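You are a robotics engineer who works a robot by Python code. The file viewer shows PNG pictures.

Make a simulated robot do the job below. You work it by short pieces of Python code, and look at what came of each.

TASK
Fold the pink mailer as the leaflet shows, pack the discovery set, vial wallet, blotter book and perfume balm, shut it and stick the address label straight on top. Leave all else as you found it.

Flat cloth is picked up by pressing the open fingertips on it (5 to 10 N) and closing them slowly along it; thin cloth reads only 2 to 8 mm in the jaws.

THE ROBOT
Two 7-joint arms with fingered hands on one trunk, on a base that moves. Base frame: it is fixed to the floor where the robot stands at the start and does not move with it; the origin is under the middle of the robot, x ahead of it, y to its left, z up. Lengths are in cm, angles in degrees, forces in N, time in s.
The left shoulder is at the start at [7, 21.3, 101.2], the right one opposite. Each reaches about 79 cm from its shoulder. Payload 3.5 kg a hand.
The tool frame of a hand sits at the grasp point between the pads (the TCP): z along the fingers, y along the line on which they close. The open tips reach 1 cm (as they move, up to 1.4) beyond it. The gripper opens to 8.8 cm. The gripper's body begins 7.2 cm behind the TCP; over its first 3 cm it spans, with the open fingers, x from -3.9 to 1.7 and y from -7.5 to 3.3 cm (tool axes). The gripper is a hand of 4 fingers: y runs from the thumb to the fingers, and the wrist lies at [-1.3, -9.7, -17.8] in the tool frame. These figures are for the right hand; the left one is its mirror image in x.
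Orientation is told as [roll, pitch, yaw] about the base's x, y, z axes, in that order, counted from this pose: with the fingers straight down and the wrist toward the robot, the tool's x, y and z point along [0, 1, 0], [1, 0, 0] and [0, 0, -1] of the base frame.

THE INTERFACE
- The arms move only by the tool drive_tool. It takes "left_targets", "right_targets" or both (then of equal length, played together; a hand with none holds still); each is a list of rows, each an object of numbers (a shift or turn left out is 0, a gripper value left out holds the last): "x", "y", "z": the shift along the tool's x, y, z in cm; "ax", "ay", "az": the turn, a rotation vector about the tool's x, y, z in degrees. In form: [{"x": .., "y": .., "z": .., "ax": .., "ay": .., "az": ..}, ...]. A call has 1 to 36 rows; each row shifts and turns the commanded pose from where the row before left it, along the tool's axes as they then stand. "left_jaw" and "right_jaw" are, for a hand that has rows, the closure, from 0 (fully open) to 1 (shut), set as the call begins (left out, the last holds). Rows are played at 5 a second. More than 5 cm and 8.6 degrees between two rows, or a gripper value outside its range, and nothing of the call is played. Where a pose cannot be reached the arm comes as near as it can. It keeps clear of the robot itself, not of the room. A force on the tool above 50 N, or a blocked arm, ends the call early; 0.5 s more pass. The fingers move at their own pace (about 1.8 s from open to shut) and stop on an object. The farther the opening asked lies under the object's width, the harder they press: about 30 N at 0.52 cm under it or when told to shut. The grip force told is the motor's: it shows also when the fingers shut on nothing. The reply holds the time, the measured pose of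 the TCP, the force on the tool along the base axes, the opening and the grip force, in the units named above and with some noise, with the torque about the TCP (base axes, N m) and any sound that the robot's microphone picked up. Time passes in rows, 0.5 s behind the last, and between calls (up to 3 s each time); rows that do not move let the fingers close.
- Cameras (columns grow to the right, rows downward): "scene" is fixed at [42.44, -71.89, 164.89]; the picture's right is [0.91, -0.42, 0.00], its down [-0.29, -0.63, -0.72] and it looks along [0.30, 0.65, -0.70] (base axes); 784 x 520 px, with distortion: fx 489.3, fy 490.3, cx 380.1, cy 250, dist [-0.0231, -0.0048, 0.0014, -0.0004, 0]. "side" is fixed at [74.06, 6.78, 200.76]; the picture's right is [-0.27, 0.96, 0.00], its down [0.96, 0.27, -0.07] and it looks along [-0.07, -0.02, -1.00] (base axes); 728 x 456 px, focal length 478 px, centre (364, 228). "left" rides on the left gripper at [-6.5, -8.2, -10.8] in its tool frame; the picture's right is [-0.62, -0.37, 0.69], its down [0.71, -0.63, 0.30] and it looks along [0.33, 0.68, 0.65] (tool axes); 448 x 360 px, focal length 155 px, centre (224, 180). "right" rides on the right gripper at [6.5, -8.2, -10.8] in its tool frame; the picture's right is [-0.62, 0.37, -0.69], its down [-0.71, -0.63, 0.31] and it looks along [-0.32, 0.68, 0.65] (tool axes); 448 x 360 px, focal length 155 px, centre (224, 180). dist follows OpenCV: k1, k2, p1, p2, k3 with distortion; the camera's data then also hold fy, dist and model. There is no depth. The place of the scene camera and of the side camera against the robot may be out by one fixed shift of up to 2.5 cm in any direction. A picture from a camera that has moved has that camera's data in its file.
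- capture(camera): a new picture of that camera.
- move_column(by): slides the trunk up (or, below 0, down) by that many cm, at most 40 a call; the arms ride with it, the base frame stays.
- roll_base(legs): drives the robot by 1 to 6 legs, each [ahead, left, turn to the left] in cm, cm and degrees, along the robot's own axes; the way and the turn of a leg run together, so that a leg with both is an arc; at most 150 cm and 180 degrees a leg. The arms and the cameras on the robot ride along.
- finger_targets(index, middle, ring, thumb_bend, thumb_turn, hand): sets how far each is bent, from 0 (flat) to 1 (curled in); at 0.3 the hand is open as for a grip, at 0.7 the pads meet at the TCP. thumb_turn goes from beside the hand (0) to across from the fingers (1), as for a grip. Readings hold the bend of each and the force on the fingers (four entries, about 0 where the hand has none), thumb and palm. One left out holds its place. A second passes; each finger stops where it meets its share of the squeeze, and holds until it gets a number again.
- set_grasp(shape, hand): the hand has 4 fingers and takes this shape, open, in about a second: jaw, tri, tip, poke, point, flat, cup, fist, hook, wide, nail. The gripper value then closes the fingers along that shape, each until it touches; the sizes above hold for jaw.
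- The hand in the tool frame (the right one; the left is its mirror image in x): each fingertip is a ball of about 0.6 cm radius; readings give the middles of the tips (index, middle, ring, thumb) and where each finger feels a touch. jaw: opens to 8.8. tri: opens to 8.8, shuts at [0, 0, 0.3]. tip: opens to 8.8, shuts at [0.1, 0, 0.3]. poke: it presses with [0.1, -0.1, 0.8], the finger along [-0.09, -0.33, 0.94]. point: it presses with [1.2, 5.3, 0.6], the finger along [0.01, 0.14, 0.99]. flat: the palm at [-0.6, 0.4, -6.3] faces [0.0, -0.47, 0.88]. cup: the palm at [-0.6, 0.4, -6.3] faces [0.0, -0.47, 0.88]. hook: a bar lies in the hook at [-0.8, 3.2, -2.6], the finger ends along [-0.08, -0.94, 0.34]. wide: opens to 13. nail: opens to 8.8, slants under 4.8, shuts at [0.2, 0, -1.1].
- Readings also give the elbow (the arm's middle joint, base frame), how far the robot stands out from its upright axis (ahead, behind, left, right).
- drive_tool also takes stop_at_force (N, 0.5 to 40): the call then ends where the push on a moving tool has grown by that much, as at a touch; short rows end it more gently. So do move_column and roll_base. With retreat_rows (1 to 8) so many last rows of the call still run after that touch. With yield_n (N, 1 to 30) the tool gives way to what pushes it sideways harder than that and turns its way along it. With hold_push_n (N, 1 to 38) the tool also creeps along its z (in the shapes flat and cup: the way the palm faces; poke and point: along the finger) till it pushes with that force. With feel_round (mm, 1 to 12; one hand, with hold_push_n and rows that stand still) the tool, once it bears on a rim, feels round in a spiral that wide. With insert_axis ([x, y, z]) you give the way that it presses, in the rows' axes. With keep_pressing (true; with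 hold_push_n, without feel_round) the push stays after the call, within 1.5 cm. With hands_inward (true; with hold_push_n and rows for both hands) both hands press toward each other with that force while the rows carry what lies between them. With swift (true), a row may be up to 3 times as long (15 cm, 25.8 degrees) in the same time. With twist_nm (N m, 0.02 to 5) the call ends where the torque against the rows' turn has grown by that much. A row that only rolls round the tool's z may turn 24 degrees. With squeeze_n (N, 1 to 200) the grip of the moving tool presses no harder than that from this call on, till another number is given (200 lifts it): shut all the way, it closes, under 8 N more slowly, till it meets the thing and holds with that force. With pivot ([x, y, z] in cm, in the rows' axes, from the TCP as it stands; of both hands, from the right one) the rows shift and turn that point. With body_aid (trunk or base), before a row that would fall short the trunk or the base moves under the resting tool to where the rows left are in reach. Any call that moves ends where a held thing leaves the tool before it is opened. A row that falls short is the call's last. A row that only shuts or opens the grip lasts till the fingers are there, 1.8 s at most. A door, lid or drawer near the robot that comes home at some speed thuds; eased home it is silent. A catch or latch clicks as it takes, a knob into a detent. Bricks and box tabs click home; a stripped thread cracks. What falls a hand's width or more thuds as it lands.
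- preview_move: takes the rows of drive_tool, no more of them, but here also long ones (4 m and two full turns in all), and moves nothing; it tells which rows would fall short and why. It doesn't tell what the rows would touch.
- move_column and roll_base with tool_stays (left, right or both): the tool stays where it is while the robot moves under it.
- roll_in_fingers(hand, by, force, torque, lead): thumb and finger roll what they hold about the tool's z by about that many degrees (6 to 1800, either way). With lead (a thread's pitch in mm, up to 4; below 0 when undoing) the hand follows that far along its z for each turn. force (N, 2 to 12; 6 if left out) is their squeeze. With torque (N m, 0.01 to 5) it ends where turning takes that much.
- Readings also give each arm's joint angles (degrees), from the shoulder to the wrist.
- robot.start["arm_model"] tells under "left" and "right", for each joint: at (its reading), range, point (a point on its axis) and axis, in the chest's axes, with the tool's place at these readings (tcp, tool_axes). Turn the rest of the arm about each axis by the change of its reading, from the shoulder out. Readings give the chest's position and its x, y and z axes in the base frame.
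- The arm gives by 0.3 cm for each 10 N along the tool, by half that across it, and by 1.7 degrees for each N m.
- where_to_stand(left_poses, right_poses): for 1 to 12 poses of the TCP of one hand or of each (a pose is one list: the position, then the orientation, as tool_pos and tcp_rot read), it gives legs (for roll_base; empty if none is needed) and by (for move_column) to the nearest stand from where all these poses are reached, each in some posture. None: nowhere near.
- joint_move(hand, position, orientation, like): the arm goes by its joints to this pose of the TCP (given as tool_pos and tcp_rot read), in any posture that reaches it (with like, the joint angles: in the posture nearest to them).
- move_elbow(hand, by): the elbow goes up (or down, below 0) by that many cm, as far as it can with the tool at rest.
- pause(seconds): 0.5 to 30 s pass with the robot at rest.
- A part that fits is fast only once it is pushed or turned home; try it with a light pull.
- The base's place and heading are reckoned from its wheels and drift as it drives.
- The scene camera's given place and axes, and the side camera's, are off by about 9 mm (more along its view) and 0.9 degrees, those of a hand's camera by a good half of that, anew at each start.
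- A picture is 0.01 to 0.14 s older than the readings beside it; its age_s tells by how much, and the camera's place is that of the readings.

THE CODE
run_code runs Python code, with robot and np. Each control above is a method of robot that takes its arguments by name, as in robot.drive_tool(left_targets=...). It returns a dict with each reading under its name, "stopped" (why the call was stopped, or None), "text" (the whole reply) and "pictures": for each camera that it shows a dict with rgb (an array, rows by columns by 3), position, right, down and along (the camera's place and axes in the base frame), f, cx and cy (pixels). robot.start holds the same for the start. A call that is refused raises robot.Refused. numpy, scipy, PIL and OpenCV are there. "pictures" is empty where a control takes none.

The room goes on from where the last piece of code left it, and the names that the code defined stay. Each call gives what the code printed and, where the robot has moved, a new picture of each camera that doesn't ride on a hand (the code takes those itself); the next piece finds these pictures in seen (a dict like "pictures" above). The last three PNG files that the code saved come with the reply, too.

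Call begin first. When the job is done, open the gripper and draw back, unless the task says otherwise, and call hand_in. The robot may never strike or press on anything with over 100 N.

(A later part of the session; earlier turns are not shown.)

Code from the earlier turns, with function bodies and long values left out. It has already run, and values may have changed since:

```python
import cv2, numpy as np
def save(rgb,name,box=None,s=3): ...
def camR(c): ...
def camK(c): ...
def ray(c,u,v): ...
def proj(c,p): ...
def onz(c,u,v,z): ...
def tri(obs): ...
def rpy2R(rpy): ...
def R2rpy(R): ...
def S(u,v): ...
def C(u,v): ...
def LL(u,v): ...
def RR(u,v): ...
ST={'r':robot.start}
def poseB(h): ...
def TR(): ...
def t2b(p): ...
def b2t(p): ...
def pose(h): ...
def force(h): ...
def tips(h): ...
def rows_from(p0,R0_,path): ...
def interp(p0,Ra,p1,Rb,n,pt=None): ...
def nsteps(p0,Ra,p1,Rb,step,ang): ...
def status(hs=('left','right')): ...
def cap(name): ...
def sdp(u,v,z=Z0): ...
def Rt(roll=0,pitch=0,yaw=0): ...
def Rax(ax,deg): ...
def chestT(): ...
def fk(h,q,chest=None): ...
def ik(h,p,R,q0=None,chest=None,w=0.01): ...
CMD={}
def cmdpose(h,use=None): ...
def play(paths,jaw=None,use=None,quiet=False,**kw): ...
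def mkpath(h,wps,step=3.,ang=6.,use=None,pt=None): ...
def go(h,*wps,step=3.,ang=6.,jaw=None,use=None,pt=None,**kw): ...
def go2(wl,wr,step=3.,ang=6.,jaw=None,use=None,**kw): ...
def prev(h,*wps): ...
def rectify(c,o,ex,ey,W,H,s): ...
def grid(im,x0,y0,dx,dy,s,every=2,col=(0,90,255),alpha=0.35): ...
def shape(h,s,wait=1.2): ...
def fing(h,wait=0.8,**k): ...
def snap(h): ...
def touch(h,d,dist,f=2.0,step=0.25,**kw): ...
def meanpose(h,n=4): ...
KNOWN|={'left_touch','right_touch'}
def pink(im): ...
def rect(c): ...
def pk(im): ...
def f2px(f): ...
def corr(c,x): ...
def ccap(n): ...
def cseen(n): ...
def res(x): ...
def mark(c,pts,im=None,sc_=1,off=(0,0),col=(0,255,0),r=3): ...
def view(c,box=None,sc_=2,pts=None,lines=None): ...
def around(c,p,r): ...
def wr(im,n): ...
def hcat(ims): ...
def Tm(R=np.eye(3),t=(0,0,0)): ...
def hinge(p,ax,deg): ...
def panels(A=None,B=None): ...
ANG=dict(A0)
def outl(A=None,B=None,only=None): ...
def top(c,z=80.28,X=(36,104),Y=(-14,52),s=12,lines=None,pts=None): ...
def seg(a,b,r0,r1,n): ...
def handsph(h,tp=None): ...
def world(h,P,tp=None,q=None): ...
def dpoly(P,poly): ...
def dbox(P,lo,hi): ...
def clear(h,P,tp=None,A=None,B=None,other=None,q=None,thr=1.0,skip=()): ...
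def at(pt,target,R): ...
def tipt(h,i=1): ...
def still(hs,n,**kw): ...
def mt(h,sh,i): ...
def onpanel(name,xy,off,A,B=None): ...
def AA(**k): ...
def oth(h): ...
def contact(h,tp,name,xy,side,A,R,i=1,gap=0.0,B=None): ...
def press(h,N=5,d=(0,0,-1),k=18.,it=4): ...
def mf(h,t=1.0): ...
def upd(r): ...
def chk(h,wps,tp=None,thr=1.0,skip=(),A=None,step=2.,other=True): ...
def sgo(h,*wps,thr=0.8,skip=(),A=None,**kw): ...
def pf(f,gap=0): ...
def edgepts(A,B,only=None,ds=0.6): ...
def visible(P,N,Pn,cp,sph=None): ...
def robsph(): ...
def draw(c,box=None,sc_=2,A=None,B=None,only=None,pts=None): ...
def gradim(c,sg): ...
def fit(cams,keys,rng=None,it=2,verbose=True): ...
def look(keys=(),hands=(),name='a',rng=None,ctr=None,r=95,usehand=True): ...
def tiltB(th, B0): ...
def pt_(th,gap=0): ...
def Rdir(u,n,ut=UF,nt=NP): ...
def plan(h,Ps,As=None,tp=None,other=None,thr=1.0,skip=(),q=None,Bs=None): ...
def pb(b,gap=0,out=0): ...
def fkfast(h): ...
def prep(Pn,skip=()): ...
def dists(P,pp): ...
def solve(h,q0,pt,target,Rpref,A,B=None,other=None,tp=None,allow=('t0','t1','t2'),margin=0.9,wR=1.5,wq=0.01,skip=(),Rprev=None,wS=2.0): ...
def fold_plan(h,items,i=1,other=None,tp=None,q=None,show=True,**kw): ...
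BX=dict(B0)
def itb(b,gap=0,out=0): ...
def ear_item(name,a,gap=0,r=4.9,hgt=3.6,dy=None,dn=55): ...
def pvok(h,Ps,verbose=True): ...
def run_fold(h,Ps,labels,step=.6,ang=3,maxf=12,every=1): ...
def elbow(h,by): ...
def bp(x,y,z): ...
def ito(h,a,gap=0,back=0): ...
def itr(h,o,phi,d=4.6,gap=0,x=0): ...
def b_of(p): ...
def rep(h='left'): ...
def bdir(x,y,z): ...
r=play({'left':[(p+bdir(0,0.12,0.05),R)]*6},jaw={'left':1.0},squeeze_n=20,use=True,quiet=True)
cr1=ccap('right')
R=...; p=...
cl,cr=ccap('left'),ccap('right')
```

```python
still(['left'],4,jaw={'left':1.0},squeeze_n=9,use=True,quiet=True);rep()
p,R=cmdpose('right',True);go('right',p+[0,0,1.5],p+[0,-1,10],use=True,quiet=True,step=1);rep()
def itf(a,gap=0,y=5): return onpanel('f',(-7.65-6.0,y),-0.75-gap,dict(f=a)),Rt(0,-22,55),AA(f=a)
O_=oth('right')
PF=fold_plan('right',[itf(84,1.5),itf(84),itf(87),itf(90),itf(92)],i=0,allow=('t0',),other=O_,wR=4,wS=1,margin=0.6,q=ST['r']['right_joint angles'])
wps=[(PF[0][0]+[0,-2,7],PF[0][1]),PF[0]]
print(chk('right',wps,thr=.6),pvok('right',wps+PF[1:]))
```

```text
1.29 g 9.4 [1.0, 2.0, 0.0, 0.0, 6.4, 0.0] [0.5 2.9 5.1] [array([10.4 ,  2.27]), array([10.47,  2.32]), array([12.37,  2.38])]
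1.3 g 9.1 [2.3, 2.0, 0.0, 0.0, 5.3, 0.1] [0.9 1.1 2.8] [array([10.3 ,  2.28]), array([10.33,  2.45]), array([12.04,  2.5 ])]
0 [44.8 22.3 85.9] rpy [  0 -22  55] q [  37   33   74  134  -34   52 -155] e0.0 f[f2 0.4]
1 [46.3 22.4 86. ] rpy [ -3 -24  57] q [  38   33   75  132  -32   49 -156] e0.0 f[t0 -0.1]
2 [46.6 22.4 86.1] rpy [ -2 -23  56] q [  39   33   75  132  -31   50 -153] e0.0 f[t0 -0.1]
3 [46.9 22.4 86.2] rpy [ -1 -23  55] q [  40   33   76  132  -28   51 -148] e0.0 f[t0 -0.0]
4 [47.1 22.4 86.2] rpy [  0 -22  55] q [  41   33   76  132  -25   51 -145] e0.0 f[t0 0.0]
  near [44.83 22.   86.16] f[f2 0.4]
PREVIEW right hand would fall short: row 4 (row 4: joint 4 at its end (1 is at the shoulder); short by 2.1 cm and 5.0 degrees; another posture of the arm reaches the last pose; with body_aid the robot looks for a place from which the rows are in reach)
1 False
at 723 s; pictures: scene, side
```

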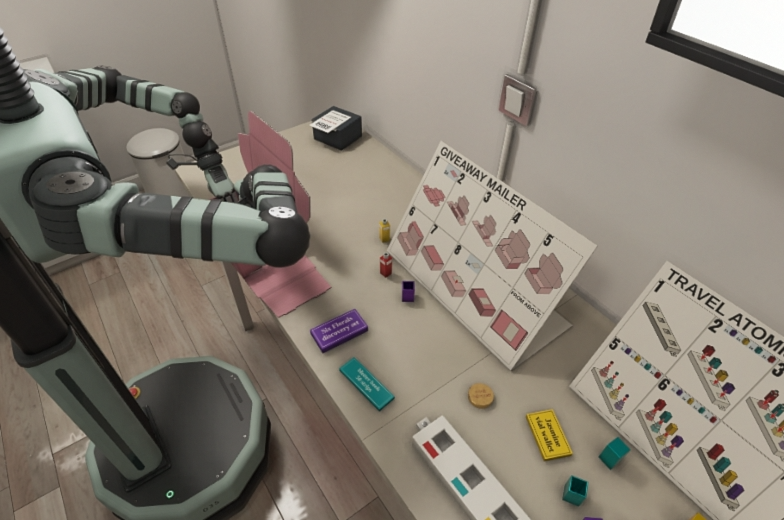

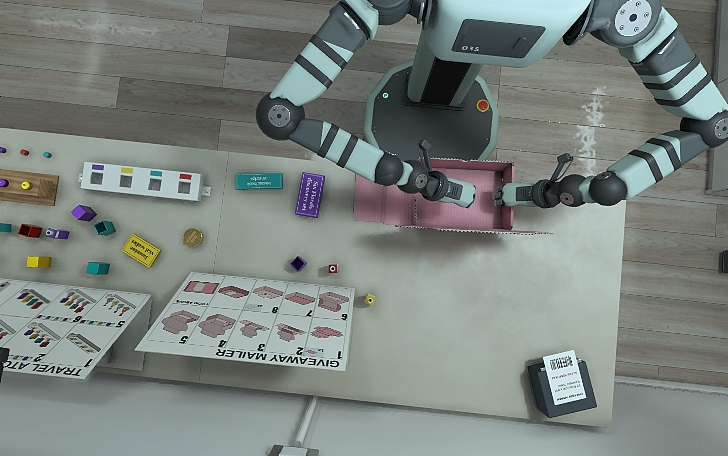

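```python
def itf(a,gap=0,y=5): return onpanel('f',(-7.65-6.4,y),-0.75-gap,dict(f=a)),Rt(0,-18,76),AA(f=a)
PF=fold_plan('right',[itf(84,1.3),itf(84),itf(87),itf(90),itf(92)],i=0,allow=('t0',),other=O_,wR=4,wS=1,margin=0.6,q=ST['r']['right_joint angles'])
wps=[(PF[0][0]+[0,-2,4],PF[0][1]),PF[0]]
print(chk('right',wps,thr=.4))
if pvok('right',wps+PF[1:]):
    go('right',*wps,step=1.5,quiet=True)
    run_fold('right',PF[1:],[84,87,90,92],maxf=7,step=.2);rep()
    ANG['f']=89;look(['x','y','a','f','b'],hands=['left'],rng={'y':.5,'x':.5,'b':5,'f':5});
```

```text
0 [44.9 22.3 86.3] rpy [  0 -18  76] q [  60   35   75  131   11   35 -117] e0.0 
1 [46.2 22.4 86.4] rpy [ -1 -18  77] q [  62   35   76  129   11   34 -116] e0.0 f[t0 -0.1]
2 [46.6 22.4 86.5] rpy [ -1 -18  76] q [  62   35   76  129   12   33 -115] e0.0 f[t0 -0.0]
3 [46.9 22.4 86.6] rpy [  0 -18  76] q [  63   35   76  128   13   32 -114] e0.0 f[t0 -0.0]
4 [47.1 22.4 86.6] rpy [  0 -18  76] q [  63   35   76  128   13   32 -114] e0.0 f[t0 0.0]
0
84 [-0.8 -0.1  0.3] [0.1, 0.0, 0.1, 0.0, 0.0, 0.1] other 3.2
87 [-2.1 -0.7 -0.1] [1.8, 0.0, 0.0, 0.1, 0.0, 0.0] other 3.8
90 [-2.1 -1.   0.6] [1.8, 0.0, 0.0, 0.0, 0.1, 0.1] other 3.6
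92 [-1.9 -0.6  0.3] [1.4, 0.1, 0.0, 0.0, 0.0, 0.0] other 3.0
1.2 g 8.5 [3.4, 1.7, 0.0, 0.0, 5.3, 0.0] [ 1.2 -0.3  4. ] [array([10.27,  2.27]), array([10.3 ,  2.44]), array([12.07,  2.37])]
BX {'x': 56.06, 'y': 17.8, 'a': 3.9} {'f': 88.5, 'b': 84.8, 'efl': 84.7, 'efr': 94, 'ebl': 86.4, 'ebr': 89.7, 'ol': 90, 'sl': 88, 'il': 90}
at 734 s; pictures: scene, side, a.png, ah.png
```

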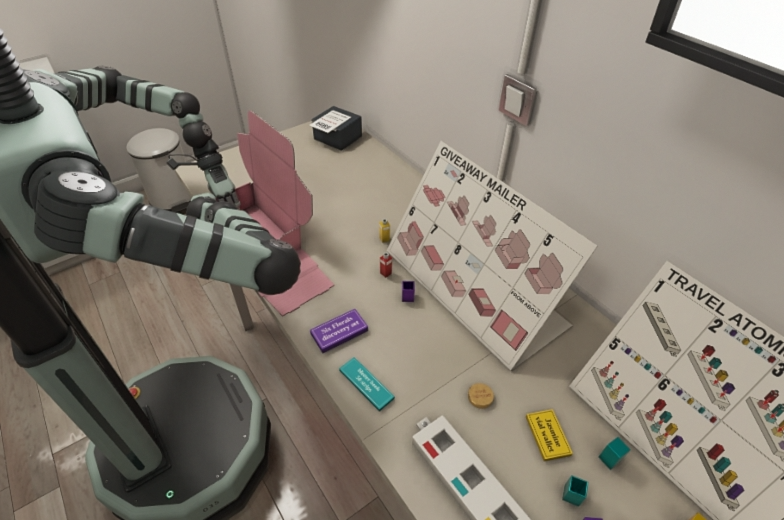

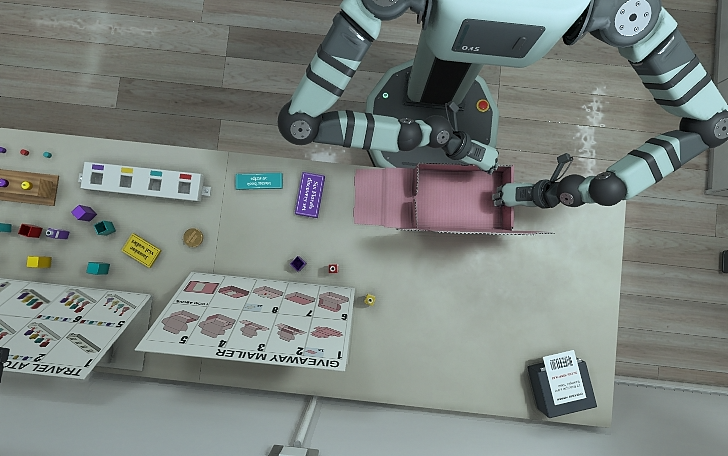

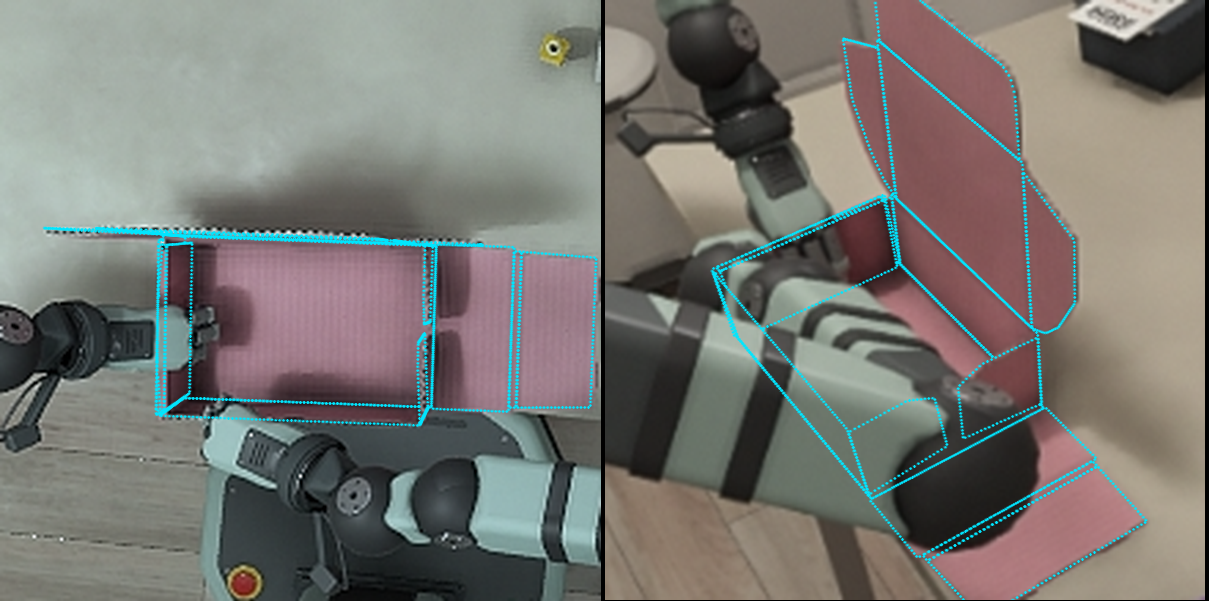

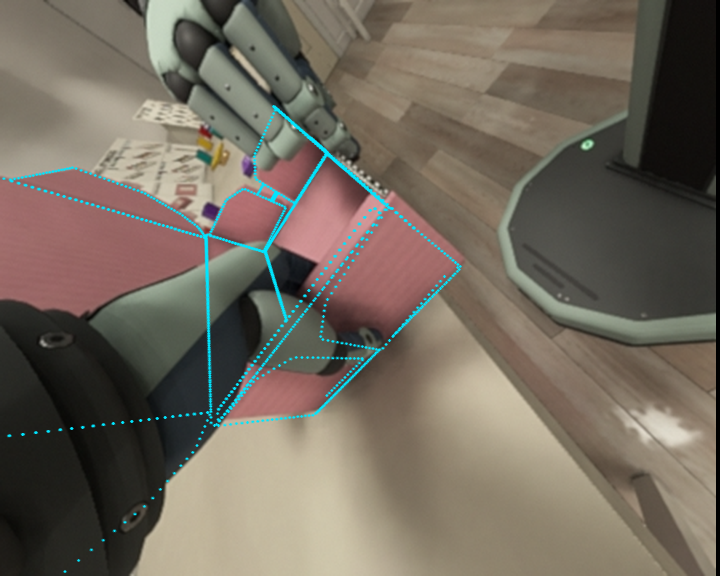

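```python
still(['left'],6,jaw={'left':1.0},squeeze_n=16,use=True,quiet=True);rep()
for k in range(2):
    p,R=cmdpose('left',True);go('left',p+[0,0,-0.2],step=.1,use=True,quiet=True);rep()
go('right',PF[0],step=.4,use=True,quiet=True);rep()
H=fold_plan('right',[(bp(-2.5,1,90),Rt(0,-15,80),AA())],i=0,allow=('t0',),wR=3,q=ST['r']['right_joint angles'],margin=0.8,other=oth('right'))[0]
sgo('right',(PF[0][0]+[0,-2,4],PF[0][1]),H,thr=.4,quiet=True)
cl,cr=ccap('left'),ccap('right')
fit([cl,cr,ccap('side'),ccap('scene')],['y','x','a','f','b'],rng={'y':.5,'x':.5,'b':5,'f':5})
wr(hcat([view(cl,(170,90,330,270),4),view(cr,around(cr,bp(0,11,83),70),5)]),'a')
```

```text
1.19 g 16.1 [6.8, 4.1, 1.0, 0.0, 11.6, 0.0] [ 0.9 -0.1  1.6] [array([10.49,  2.17]), array([10.51,  2.41]), array([12.09,  2.32])]
1.2 g 15.8 [6.5, 4.1, 1.7, 0.0, 12.2, 0.0] [ 0.4 -0.3  5.7] [array([10.56,  2.  ]), array([10.56,  2.25]), array([12.3 ,  2.32])]
1.25 g 16.2 [6.3, 4.1, 1.6, 0.0, 13.5, 0.0] [-0.8  0.8 10.8] [array([10.34,  1.99]), array([10.35,  2.23]), array([12.09,  2.3 ])]
1.06 g 16.3 [6.3, 3.7, 2.1, 0.0, 13.3, 0.0] [-0.3  0.7 10.7] [array([10.37,  2.05]), array([10.33,  2.18]), array([12.03,  2.13])]
0 [53.5 18.6 90. ] rpy [  0 -15  80] q [  75   39   81  122   26   13 -105] e0.0 
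BX {'x': 56.01, 'y': 17.67, 'a': 3.9} {'f': 89.8, 'b': 84.6, 'efl': 84.7, 'efr': 94, 'ebl': 86.4, 'ebr': 89.7, 'ol': 90, 'sl': 88, 'il': 90}
at 743 s; pictures: scene, side, a.png
```

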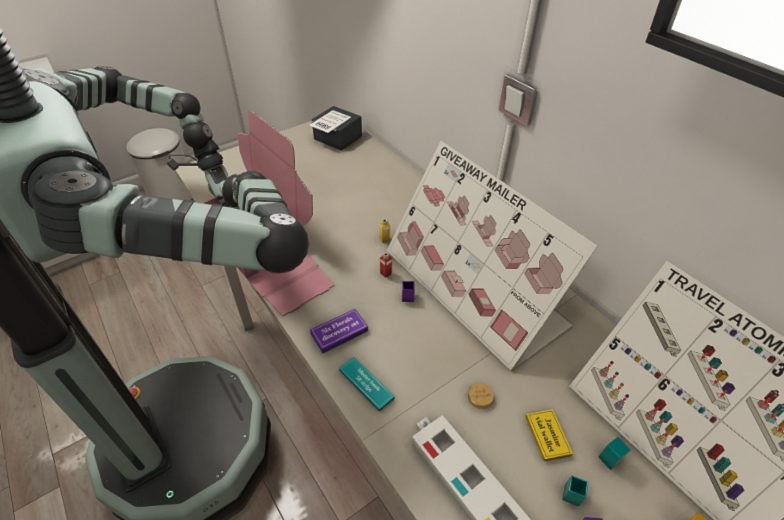

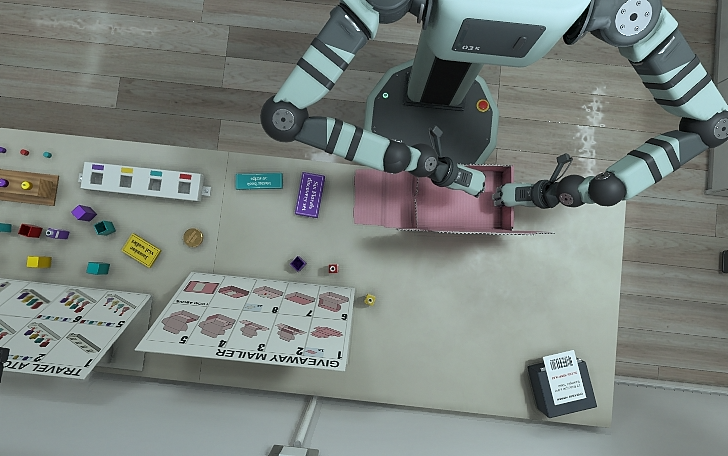

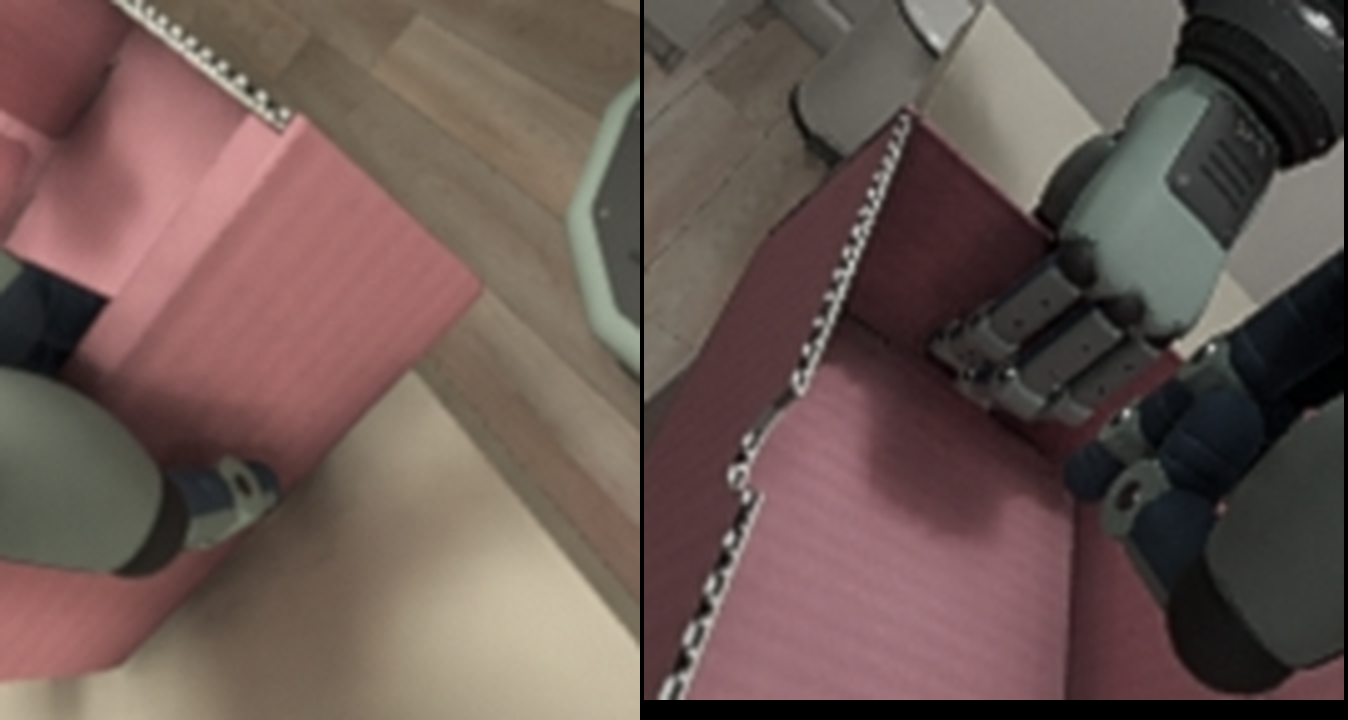

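```python
ANG.update(f=90,b=84.6)
tr=tipt('right',0);Rk=Rt(0,-20,40)
t0_=onpanel('t',(29.85+5.2,-1),-0.75-1.0,{})
wps=[at(tr,[54,8,100],Rt(0,-18,65)),at(tr,[56,12,113],Rk),at(tr,t0_+[0,0,4],Rk),at(tr,t0_,Rk)]
print(t0_,chk('right',wps,thr=.6));assert pvok('right',wps+[at(tr,t0_+[-7,0,0],Rk)])
go('right',*wps,step=2,quiet=True)
still(['left'],4,jaw={'left':1.0},squeeze_n=9,use=True,quiet=True);rep()
for dx in(1.5,3,4.5,6):
    go('right',at(tr,t0_+bdir(-dx,0,-0.05*dx),Rk),step=.4,use=True,quiet=True)
    print(dx,ST['r']['right_finger forces'][:3],end=' ');rep()
ANG.update(b=89,lid=7)
look(['x','b','lid','t','f'],hands=['left'],rng={'x':.5,'b':6,'lid':8,'t':6,'f':4});
```

```text
[ 68.02  17.49 107.26] 0
PREVIEW right hand would fall short: row 5, 6, 7, 8 (row 5: joint 4 at its end (1 is at the shoulder); short by 1.1 cm and 2.0 degrees; another posture of the arm reaches the last pose; with body_aid the robot looks for a place from which the rows are in reach)
Traceback (most recent call last):
  File "code76", line 6, in <module>
    print(t0_,chk('right',wps,thr=.6));assert pvok('right',wps+[at(tr,t0_+[-7,0,0],Rk)])
                                              ~~~~^^^^^^^^^^^^^^^^^^^^^^^^^^^^^^^^^^^^^^
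AssertionError
at 743 s; pictures: scene, side
```

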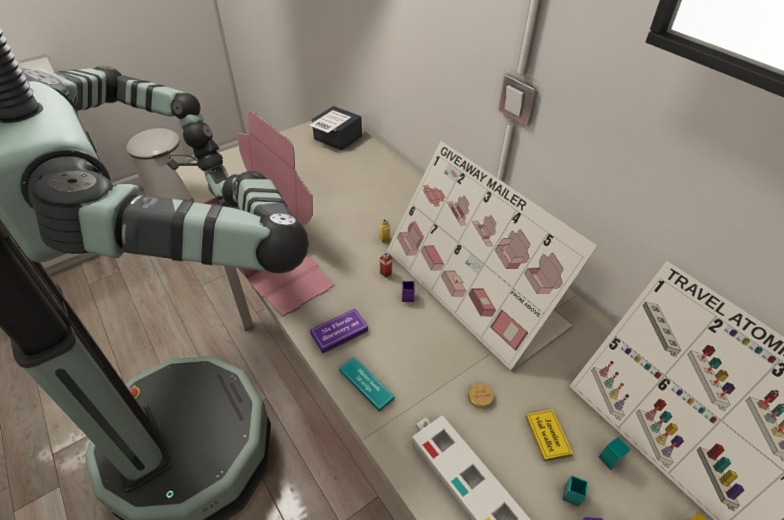

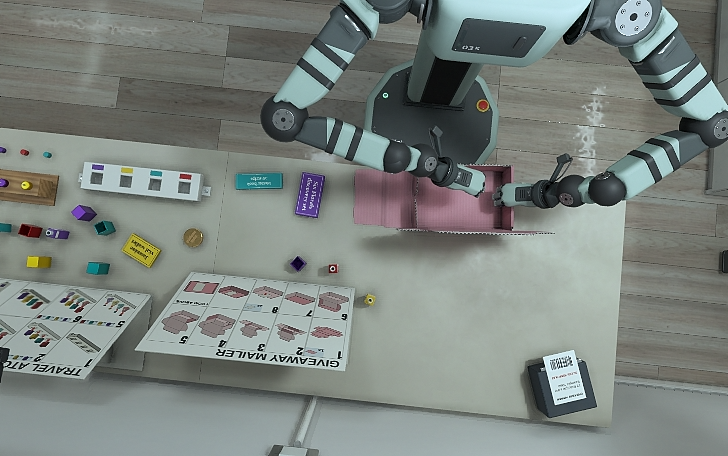

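```python
Rk=Rt(0,-15,70)
wps=[at(tr,[57,10,100],Rt(0,-15,80)),at(tr,[60,12,112],Rt(0,-15,80)),at(tr,t0_+[0,0,4],Rk),at(tr,t0_,Rk)]
print(t0_,chk('right',wps,thr=.6));assert pvok('right',wps+[at(tr,t0_+[-7,0,0],Rk)])
go('right',*wps,step=2,quiet=True)
still(['left'],4,jaw={'left':1.0},squeeze_n=9,use=True,quiet=True);rep()
for dx in(1.5,3,4.5,6):
    go('right',at(tr,t0_+bdir(-dx,0,-0.05*dx),Rk),step=.4,use=True,quiet=True)
    print(dx,ST['r']['right_finger forces'][:3],end=' ');rep()
ANG.update(b=89,lid=7)
look(['x','b','lid','t','f'],hands=['left'],rng={'x':.5,'b':6,'lid':8,'t':6,'f':4});
```

```text
[ 68.02  17.49 107.26] 0
1.19 g 9.0 [2.3, 2.6, 1.1, 0.0, 6.8, 0.0] [1.4 0.7 6.9] [array([10.43,  1.8 ]), array([10.57,  2.04]), array([12.27,  2.01])]
1.5 [0.0, 0.0, 0.1] 1.19 g 8.9 [2.2, 2.5, 1.1, 0.1, 6.8, 0.0] [0.5 1.1 7.1] [array([10.44,  1.87]), array([10.58,  2.11]), array([12.28,  2.08])]
3 [0.0, 0.0, 0.0] 1.18 g 9.2 [3.0, 2.3, 1.1, 0.0, 7.0, 0.0] [0.  0.8 6.4] [array([10.6 ,  1.95]), array([10.57,  2.1 ]), array([12.27,  2.07])]
4.5 [0.0, 0.0, 0.0] 1.18 g 9.1 [3.0, 2.2, 1.0, 0.1, 7.0, 0.1] [-0.   0.5  5.7] [array([10.59,  1.95]), array([10.56,  2.1 ]), array([12.26,  2.07])]
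6 [0.0, 0.1, 0.0] 1.18 g 8.6 [2.8, 2.1, 1.0, 0.0, 6.9, 0.0] [-0.3  1.8  6.2] [array([10.59,  1.95]), array([10.56,  2.1 ]), array([12.26,  2.07])]
BX {'x': 55.94, 'y': 17.67, 'a': 3.9} {'f': 90.1, 'b': 90.8, 'efl': 84.7, 'efr': 94, 'ebl': 86.4, 'ebr': 89.7, 'ol': 90, 'sl': 88, 'il': 90, 'lid': 8.6, 't': 0.8}
at 757 s; pictures: scene, side, a.png, ah.png
```

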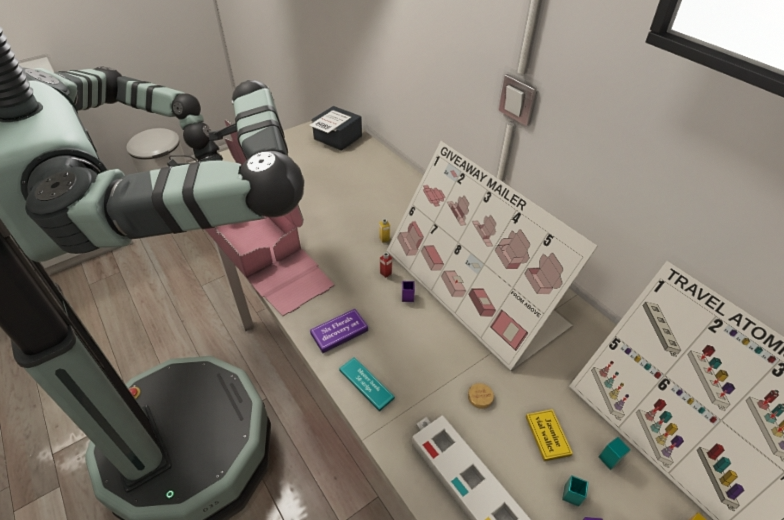

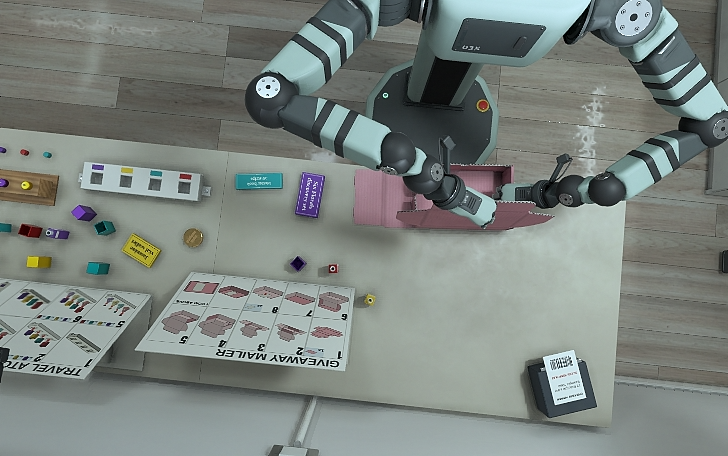

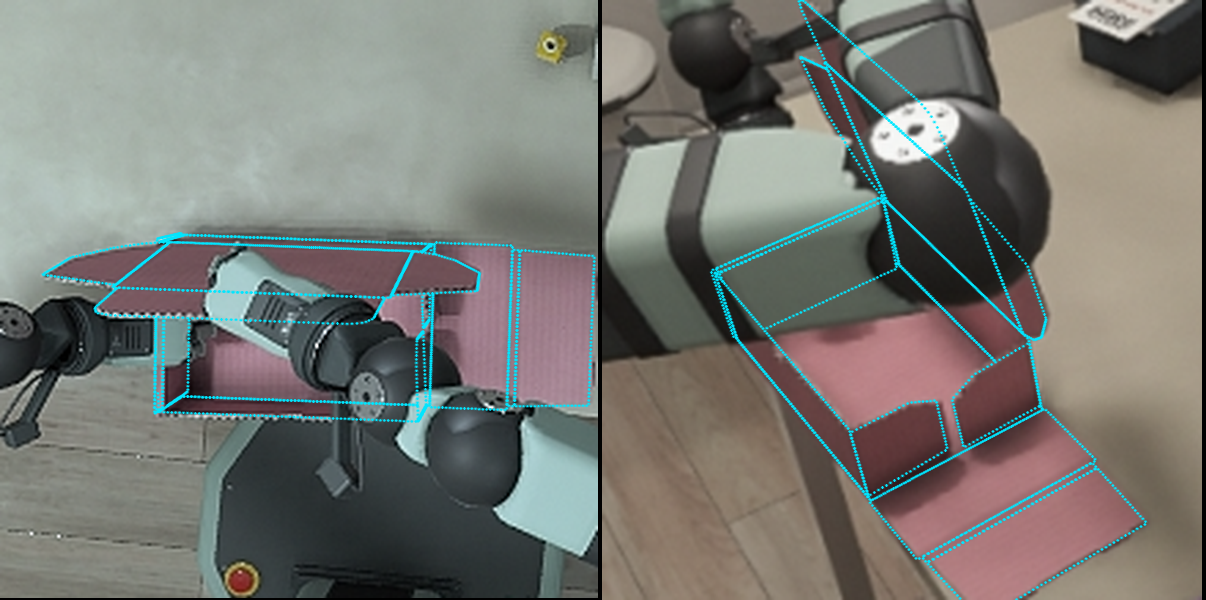

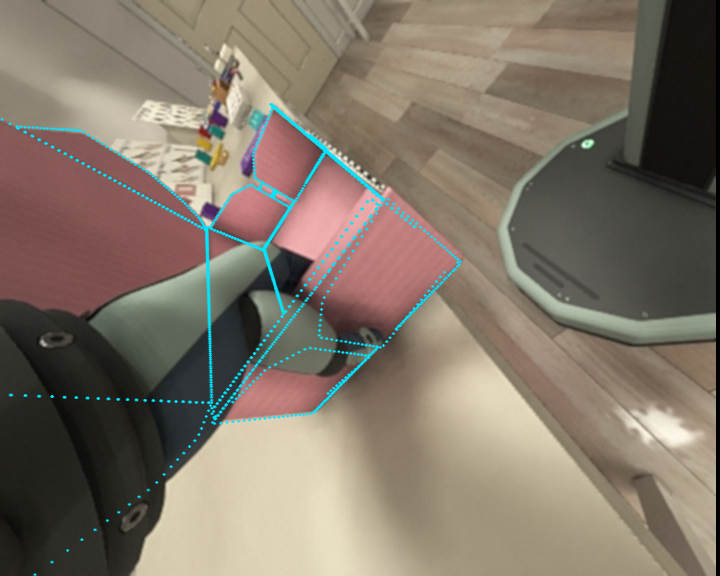

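```python
r=still(['left'],6,jaw={'left':1.0},squeeze_n=18,use=True,quiet=True);rep()
for k in range(2):
    p,R=cmdpose('left',True);r=go('left',p+[0,0,-0.2],step=.1,use=True,quiet=True);rep()
print(set(r.keys())-KNOWN)
p,R=cmdpose('left',True);go('left',p+[0,0,0.35],step=.2,use=True,quiet=True)
still(['left'],6,jaw={'left':0.72},quiet=True);rep()
cl=ccap('left');wr(view(cl,(170,90,330,270),4),'a')
```

```text
1.13 g 17.9 [7.4, 4.0, 1.9, 0.0, 14.2, 0.0] [-0.3  1.   6.1] [array([10.64,  1.97]), array([10.57,  2.08]), array([12.27,  2.05])]
1.13 g 18.3 [7.7, 4.1, 2.0, 0.0, 14.9, 0.0] [0.1 0.3 9.8] [array([10.56,  1.92]), array([10.49,  2.03]), array([12.19,  1.98])]
1.13 g 18.2 [7.7, 4.1, 2.7, 0.1, 16.0, 0.0] [ 0.5  1.4 13.6] [array([10.56,  1.88]), array([10.49,  1.99]), array([12.19,  1.94])]
set()
2.52 g 0.1 [0.0, 0.5, 0.0, 0.0, 0.1, 0.1] [-0.3 -0.4  0.7] [array([9.76, 1.86]), array([9.89, 1.84]), array([13.57,  2.04])]
at 766 s; pictures: scene, side, a.png
```

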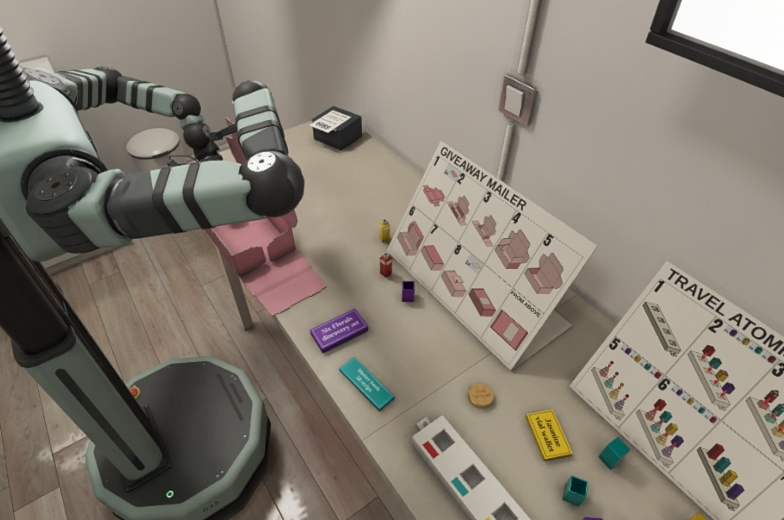

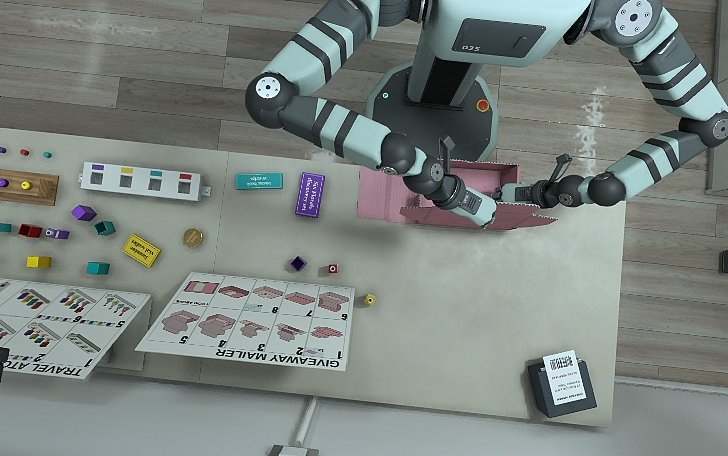

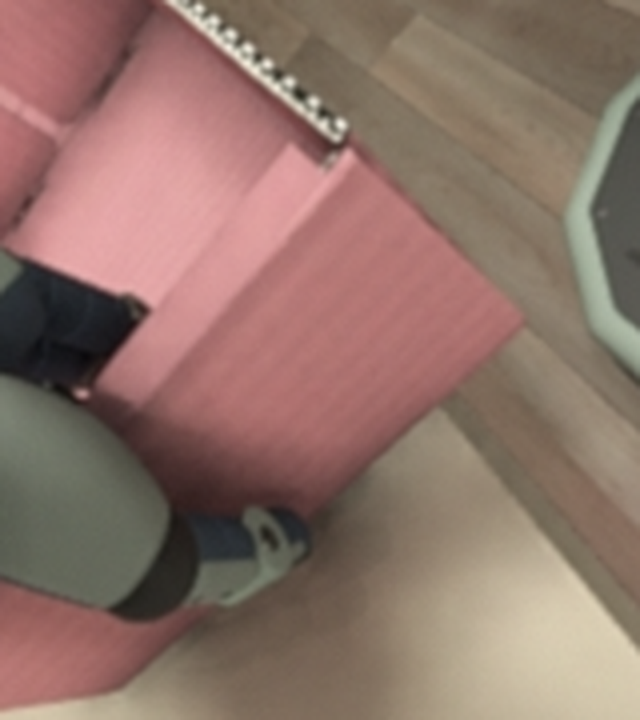

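```python
go('right',at(tr,t0_+bdir(-0.5,0,0),Rk),at(tr,t0_+[0,0,4],Rk),step=.6,use=True,quiet=True)
go('right',at(tr,[59,12,112.5],Rt(0,-15,80)),at(tr,[54,10,100],Rt(0,-15,80)),at(tr,[54,13,92],Rt(0,-15,80)),step=2,quiet=True)
ANG.update(b=86,lid=0,t=0,f=87,sl=80,il=85);BX.update(x=55.0,y=18.3,a=3)
look(['x','y','a','b','lid','f'],hands=['right'],rng={'b':6,'lid':5,'f':5,'x':1.5,'y':1.5,'a':4});rep()
```

```text
BX {'x': 55.4, 'y': 18.35, 'a': 3.4} {'f': 90.0, 'b': 86.0, 'efl': 84.7, 'efr': 94, 'ebl': 86.4, 'ebr': 89.7, 'ol': 90, 'sl': 80, 'il': 85, 'lid': -0.5}
1.84 g 0.5 [0.1, 0.6, 0.2, 0.0, 0.6, 0.1] [-0.3 -0.1 -0.3] [array([9.47, 1.73]), array([9.55, 1.78]), array([12.42,  1.96])]
at 775 s; pictures: scene, side, a.png, ah.png
```

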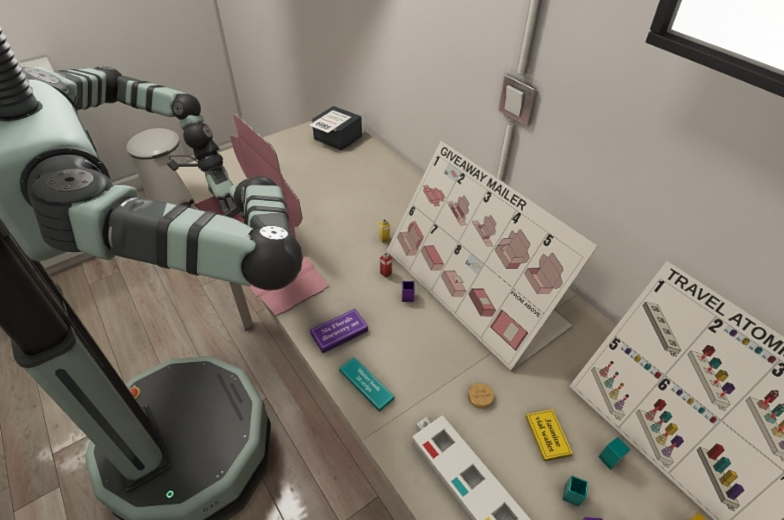

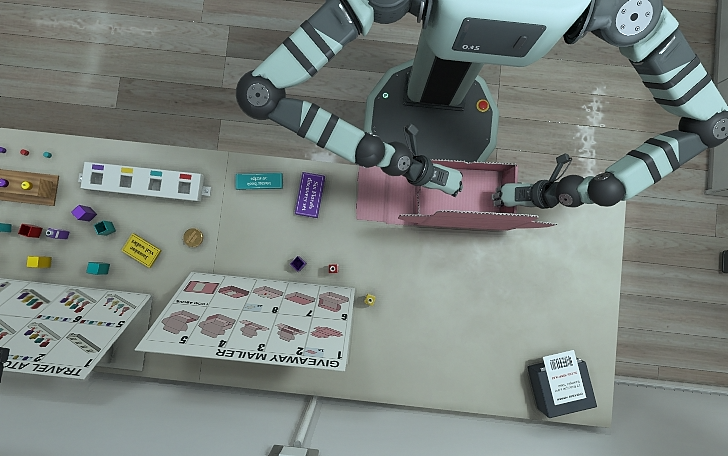

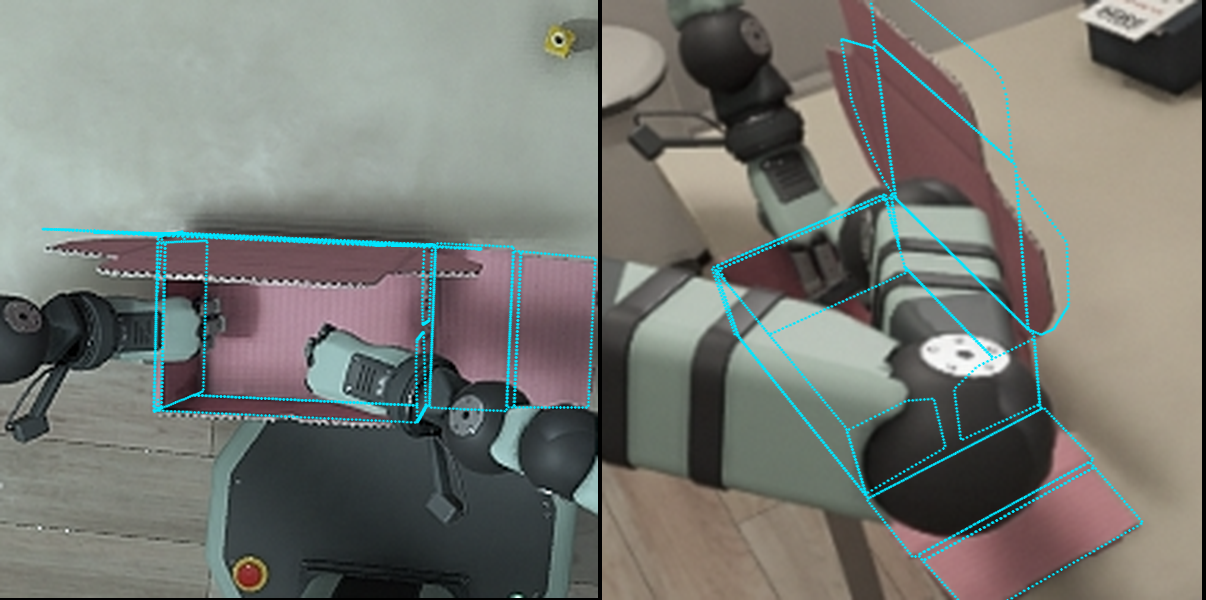

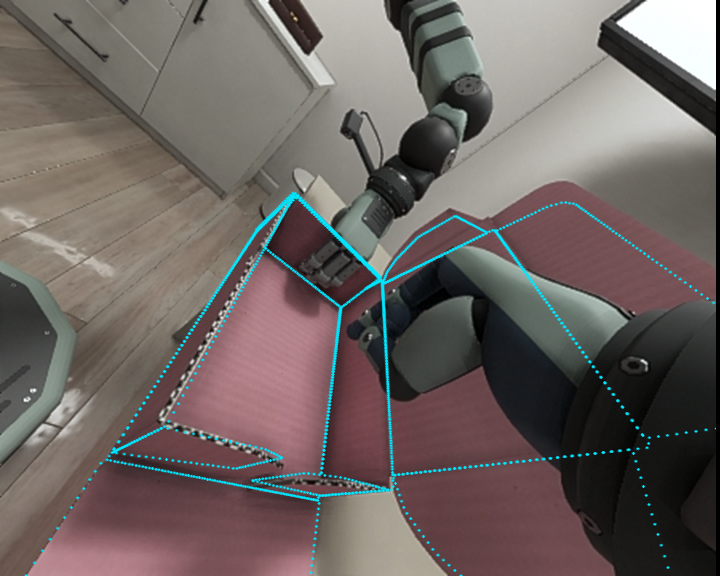

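```python
ANG.update(b=90,lid=5,f=89);fit([ccap('side'),ccap('scene')],['x','y','lid'],rng={'x':.5,'y':.5,'lid':5})
H=fold_plan('right',[(bp(1.0,2.3,80.9),Rt(0,-17,88),AA())],i=0,allow=('t0',),wR=3,q=ST['r']['right_joint angles'],margin=0.6)[0]
print(clear('right',H,other=oth('right'),thr=1.5))
go('right',(H[0]+[0,-2,8],H[1]),(H[0]+[0,0,.6],H[1]),step=1.5,quiet=True)
touch('right',[0,0,-1],1.2,f=2,step=.15);CMD['right']=pose('right');press('right',10)
def avg(n,k=4):
    cs=[ccap(n) for i in range(k)];c=dict(cs[0]);c['rgb']=np.mean([x['rgb'] for x in cs],0).astype(np.uint8);return c
def bright(im,g=1.8): return (255*(im/255.)**(1/g)).astype(np.uint8)
ims=[]
c=avg('right');bx_=around(c,bp(-3.5,11,80.6),28);ims.append(bright(view(c,bx_,6)));rep()
for sq in(8,18,30):
    still(['left'],8,jaw={'left':1.0},squeeze_n=sq,use=True,quiet=True);rep()
    c=avg('right');ims.append(bright(view(c,bx_,6)))
wr(hcat(ims),'a')
```

```text
BX {'x': 55.52, 'y': 18.55, 'a': 3.4} {'f': 89, 'b': 90, 'efl': 84.7, 'efr': 94, 'ebl': 86.4, 'ebr': 89.7, 'ol': 90, 'sl': 80, 'il': 85, 'lid': 2.7}
0 [56.4 20.9 80.9] rpy [  2 -15  88] q [  68   28   76   96   21   -3 -120] e0.0 base[t0 0.0] table[t0 0.3]
base[t0 0.0] f[cam 1.1] table[t0 0.3]
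STOPPED: stopped in row 7 (right hand): the force on the tool changed by as much as was asked; the commanded pose now l
right press 8.3
1.85 g 1.3 [0.0, 0.6, 0.1, 0.0, 0.8, 0.0] [ 0.3  0.7 -0.6] [array([9.29, 1.74]), array([9.37, 1.8 ]), array([12.38,  2.02])]
1.32 g 7.7 [0.8, 0.3, 0.3, 0.1, 6.2, 0.0] [-0.   5.2  0.2] [array([10.29,  1.86]), array([10.16,  1.8 ]), array([12.13,  1.94])]
0.91 g 18.2 [5.2, 2.7, 1.0, 0.0, 15.2, 0.1] [-0.6  5.5  0.6] [array([10.55,  1.9 ]), array([10.48,  1.97]), array([12.19,  2.12])]
0.52 g 30.4 [12.4, 7.8, 3.0, 0.0, 27.9, 0.0] [-0.4  4.5  1.2] [array([10.42,  1.83]), array([10.53,  1.94]), array([12.11,  1.96])]
at 792 s; pictures: scene, side, a.png
```

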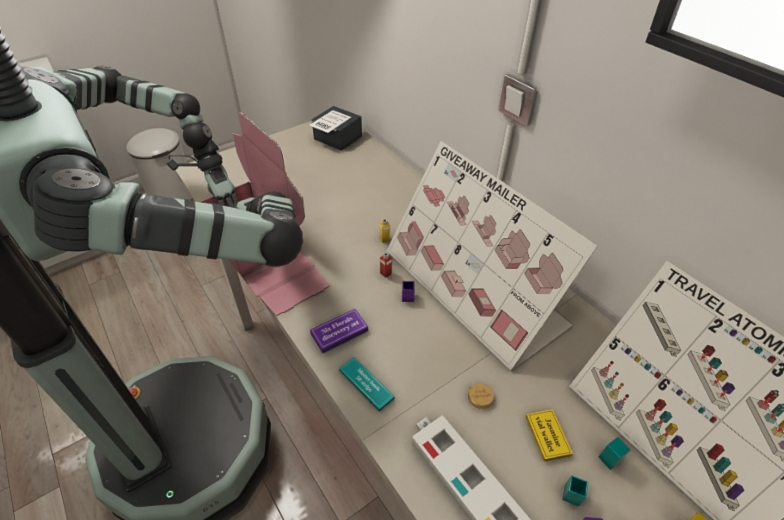

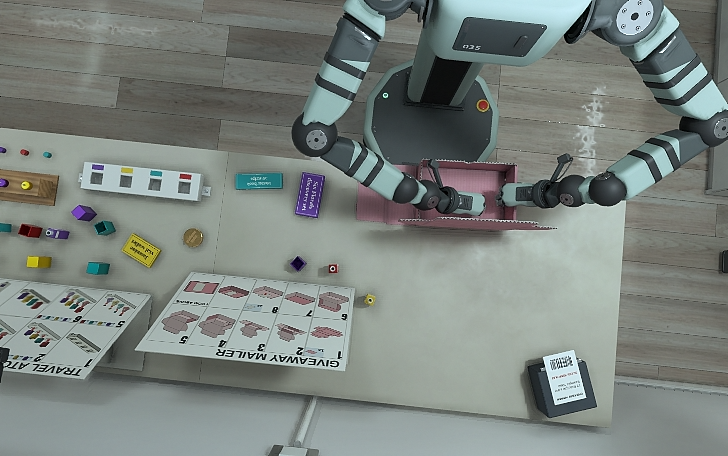

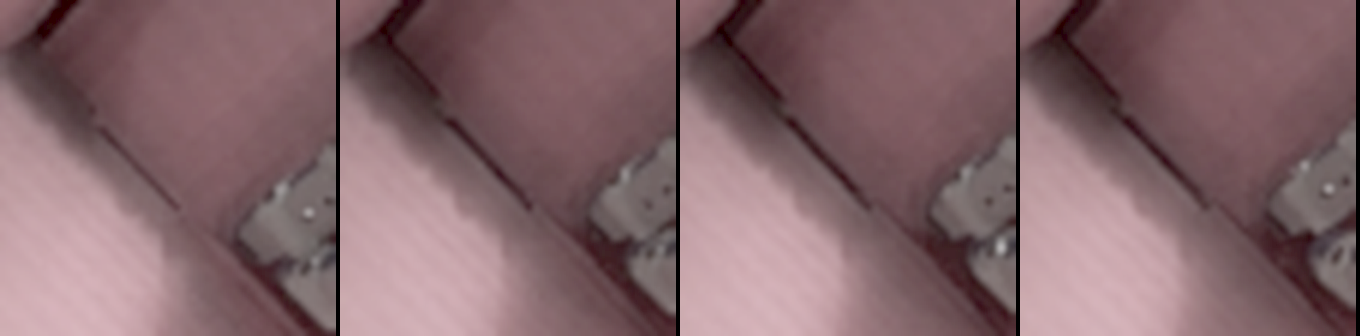

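```python
p,R=cmdpose('left',True)
play({'left':[(p+bdir(0,0.3,0),R)]*6},jaw={'left':0.72},use=True,quiet=True);rep()
c=avg('right');ims=[bright(view(c,bx_,6))]
cl=avg('left');ims.append(view(cl,(180,90,290,200),5))
wr(hcat(ims),'a')
```

```text
2.61 g 0.2 [0.5, 0.3, 0.1, 0.0, 0.0, 0.0] [ 0.5 -1.2 -0.6] [array([9.32, 1.73]), array([9.33, 1.89]), array([13.06,  2.08])]
at 794 s; pictures: scene, side, a.png
```

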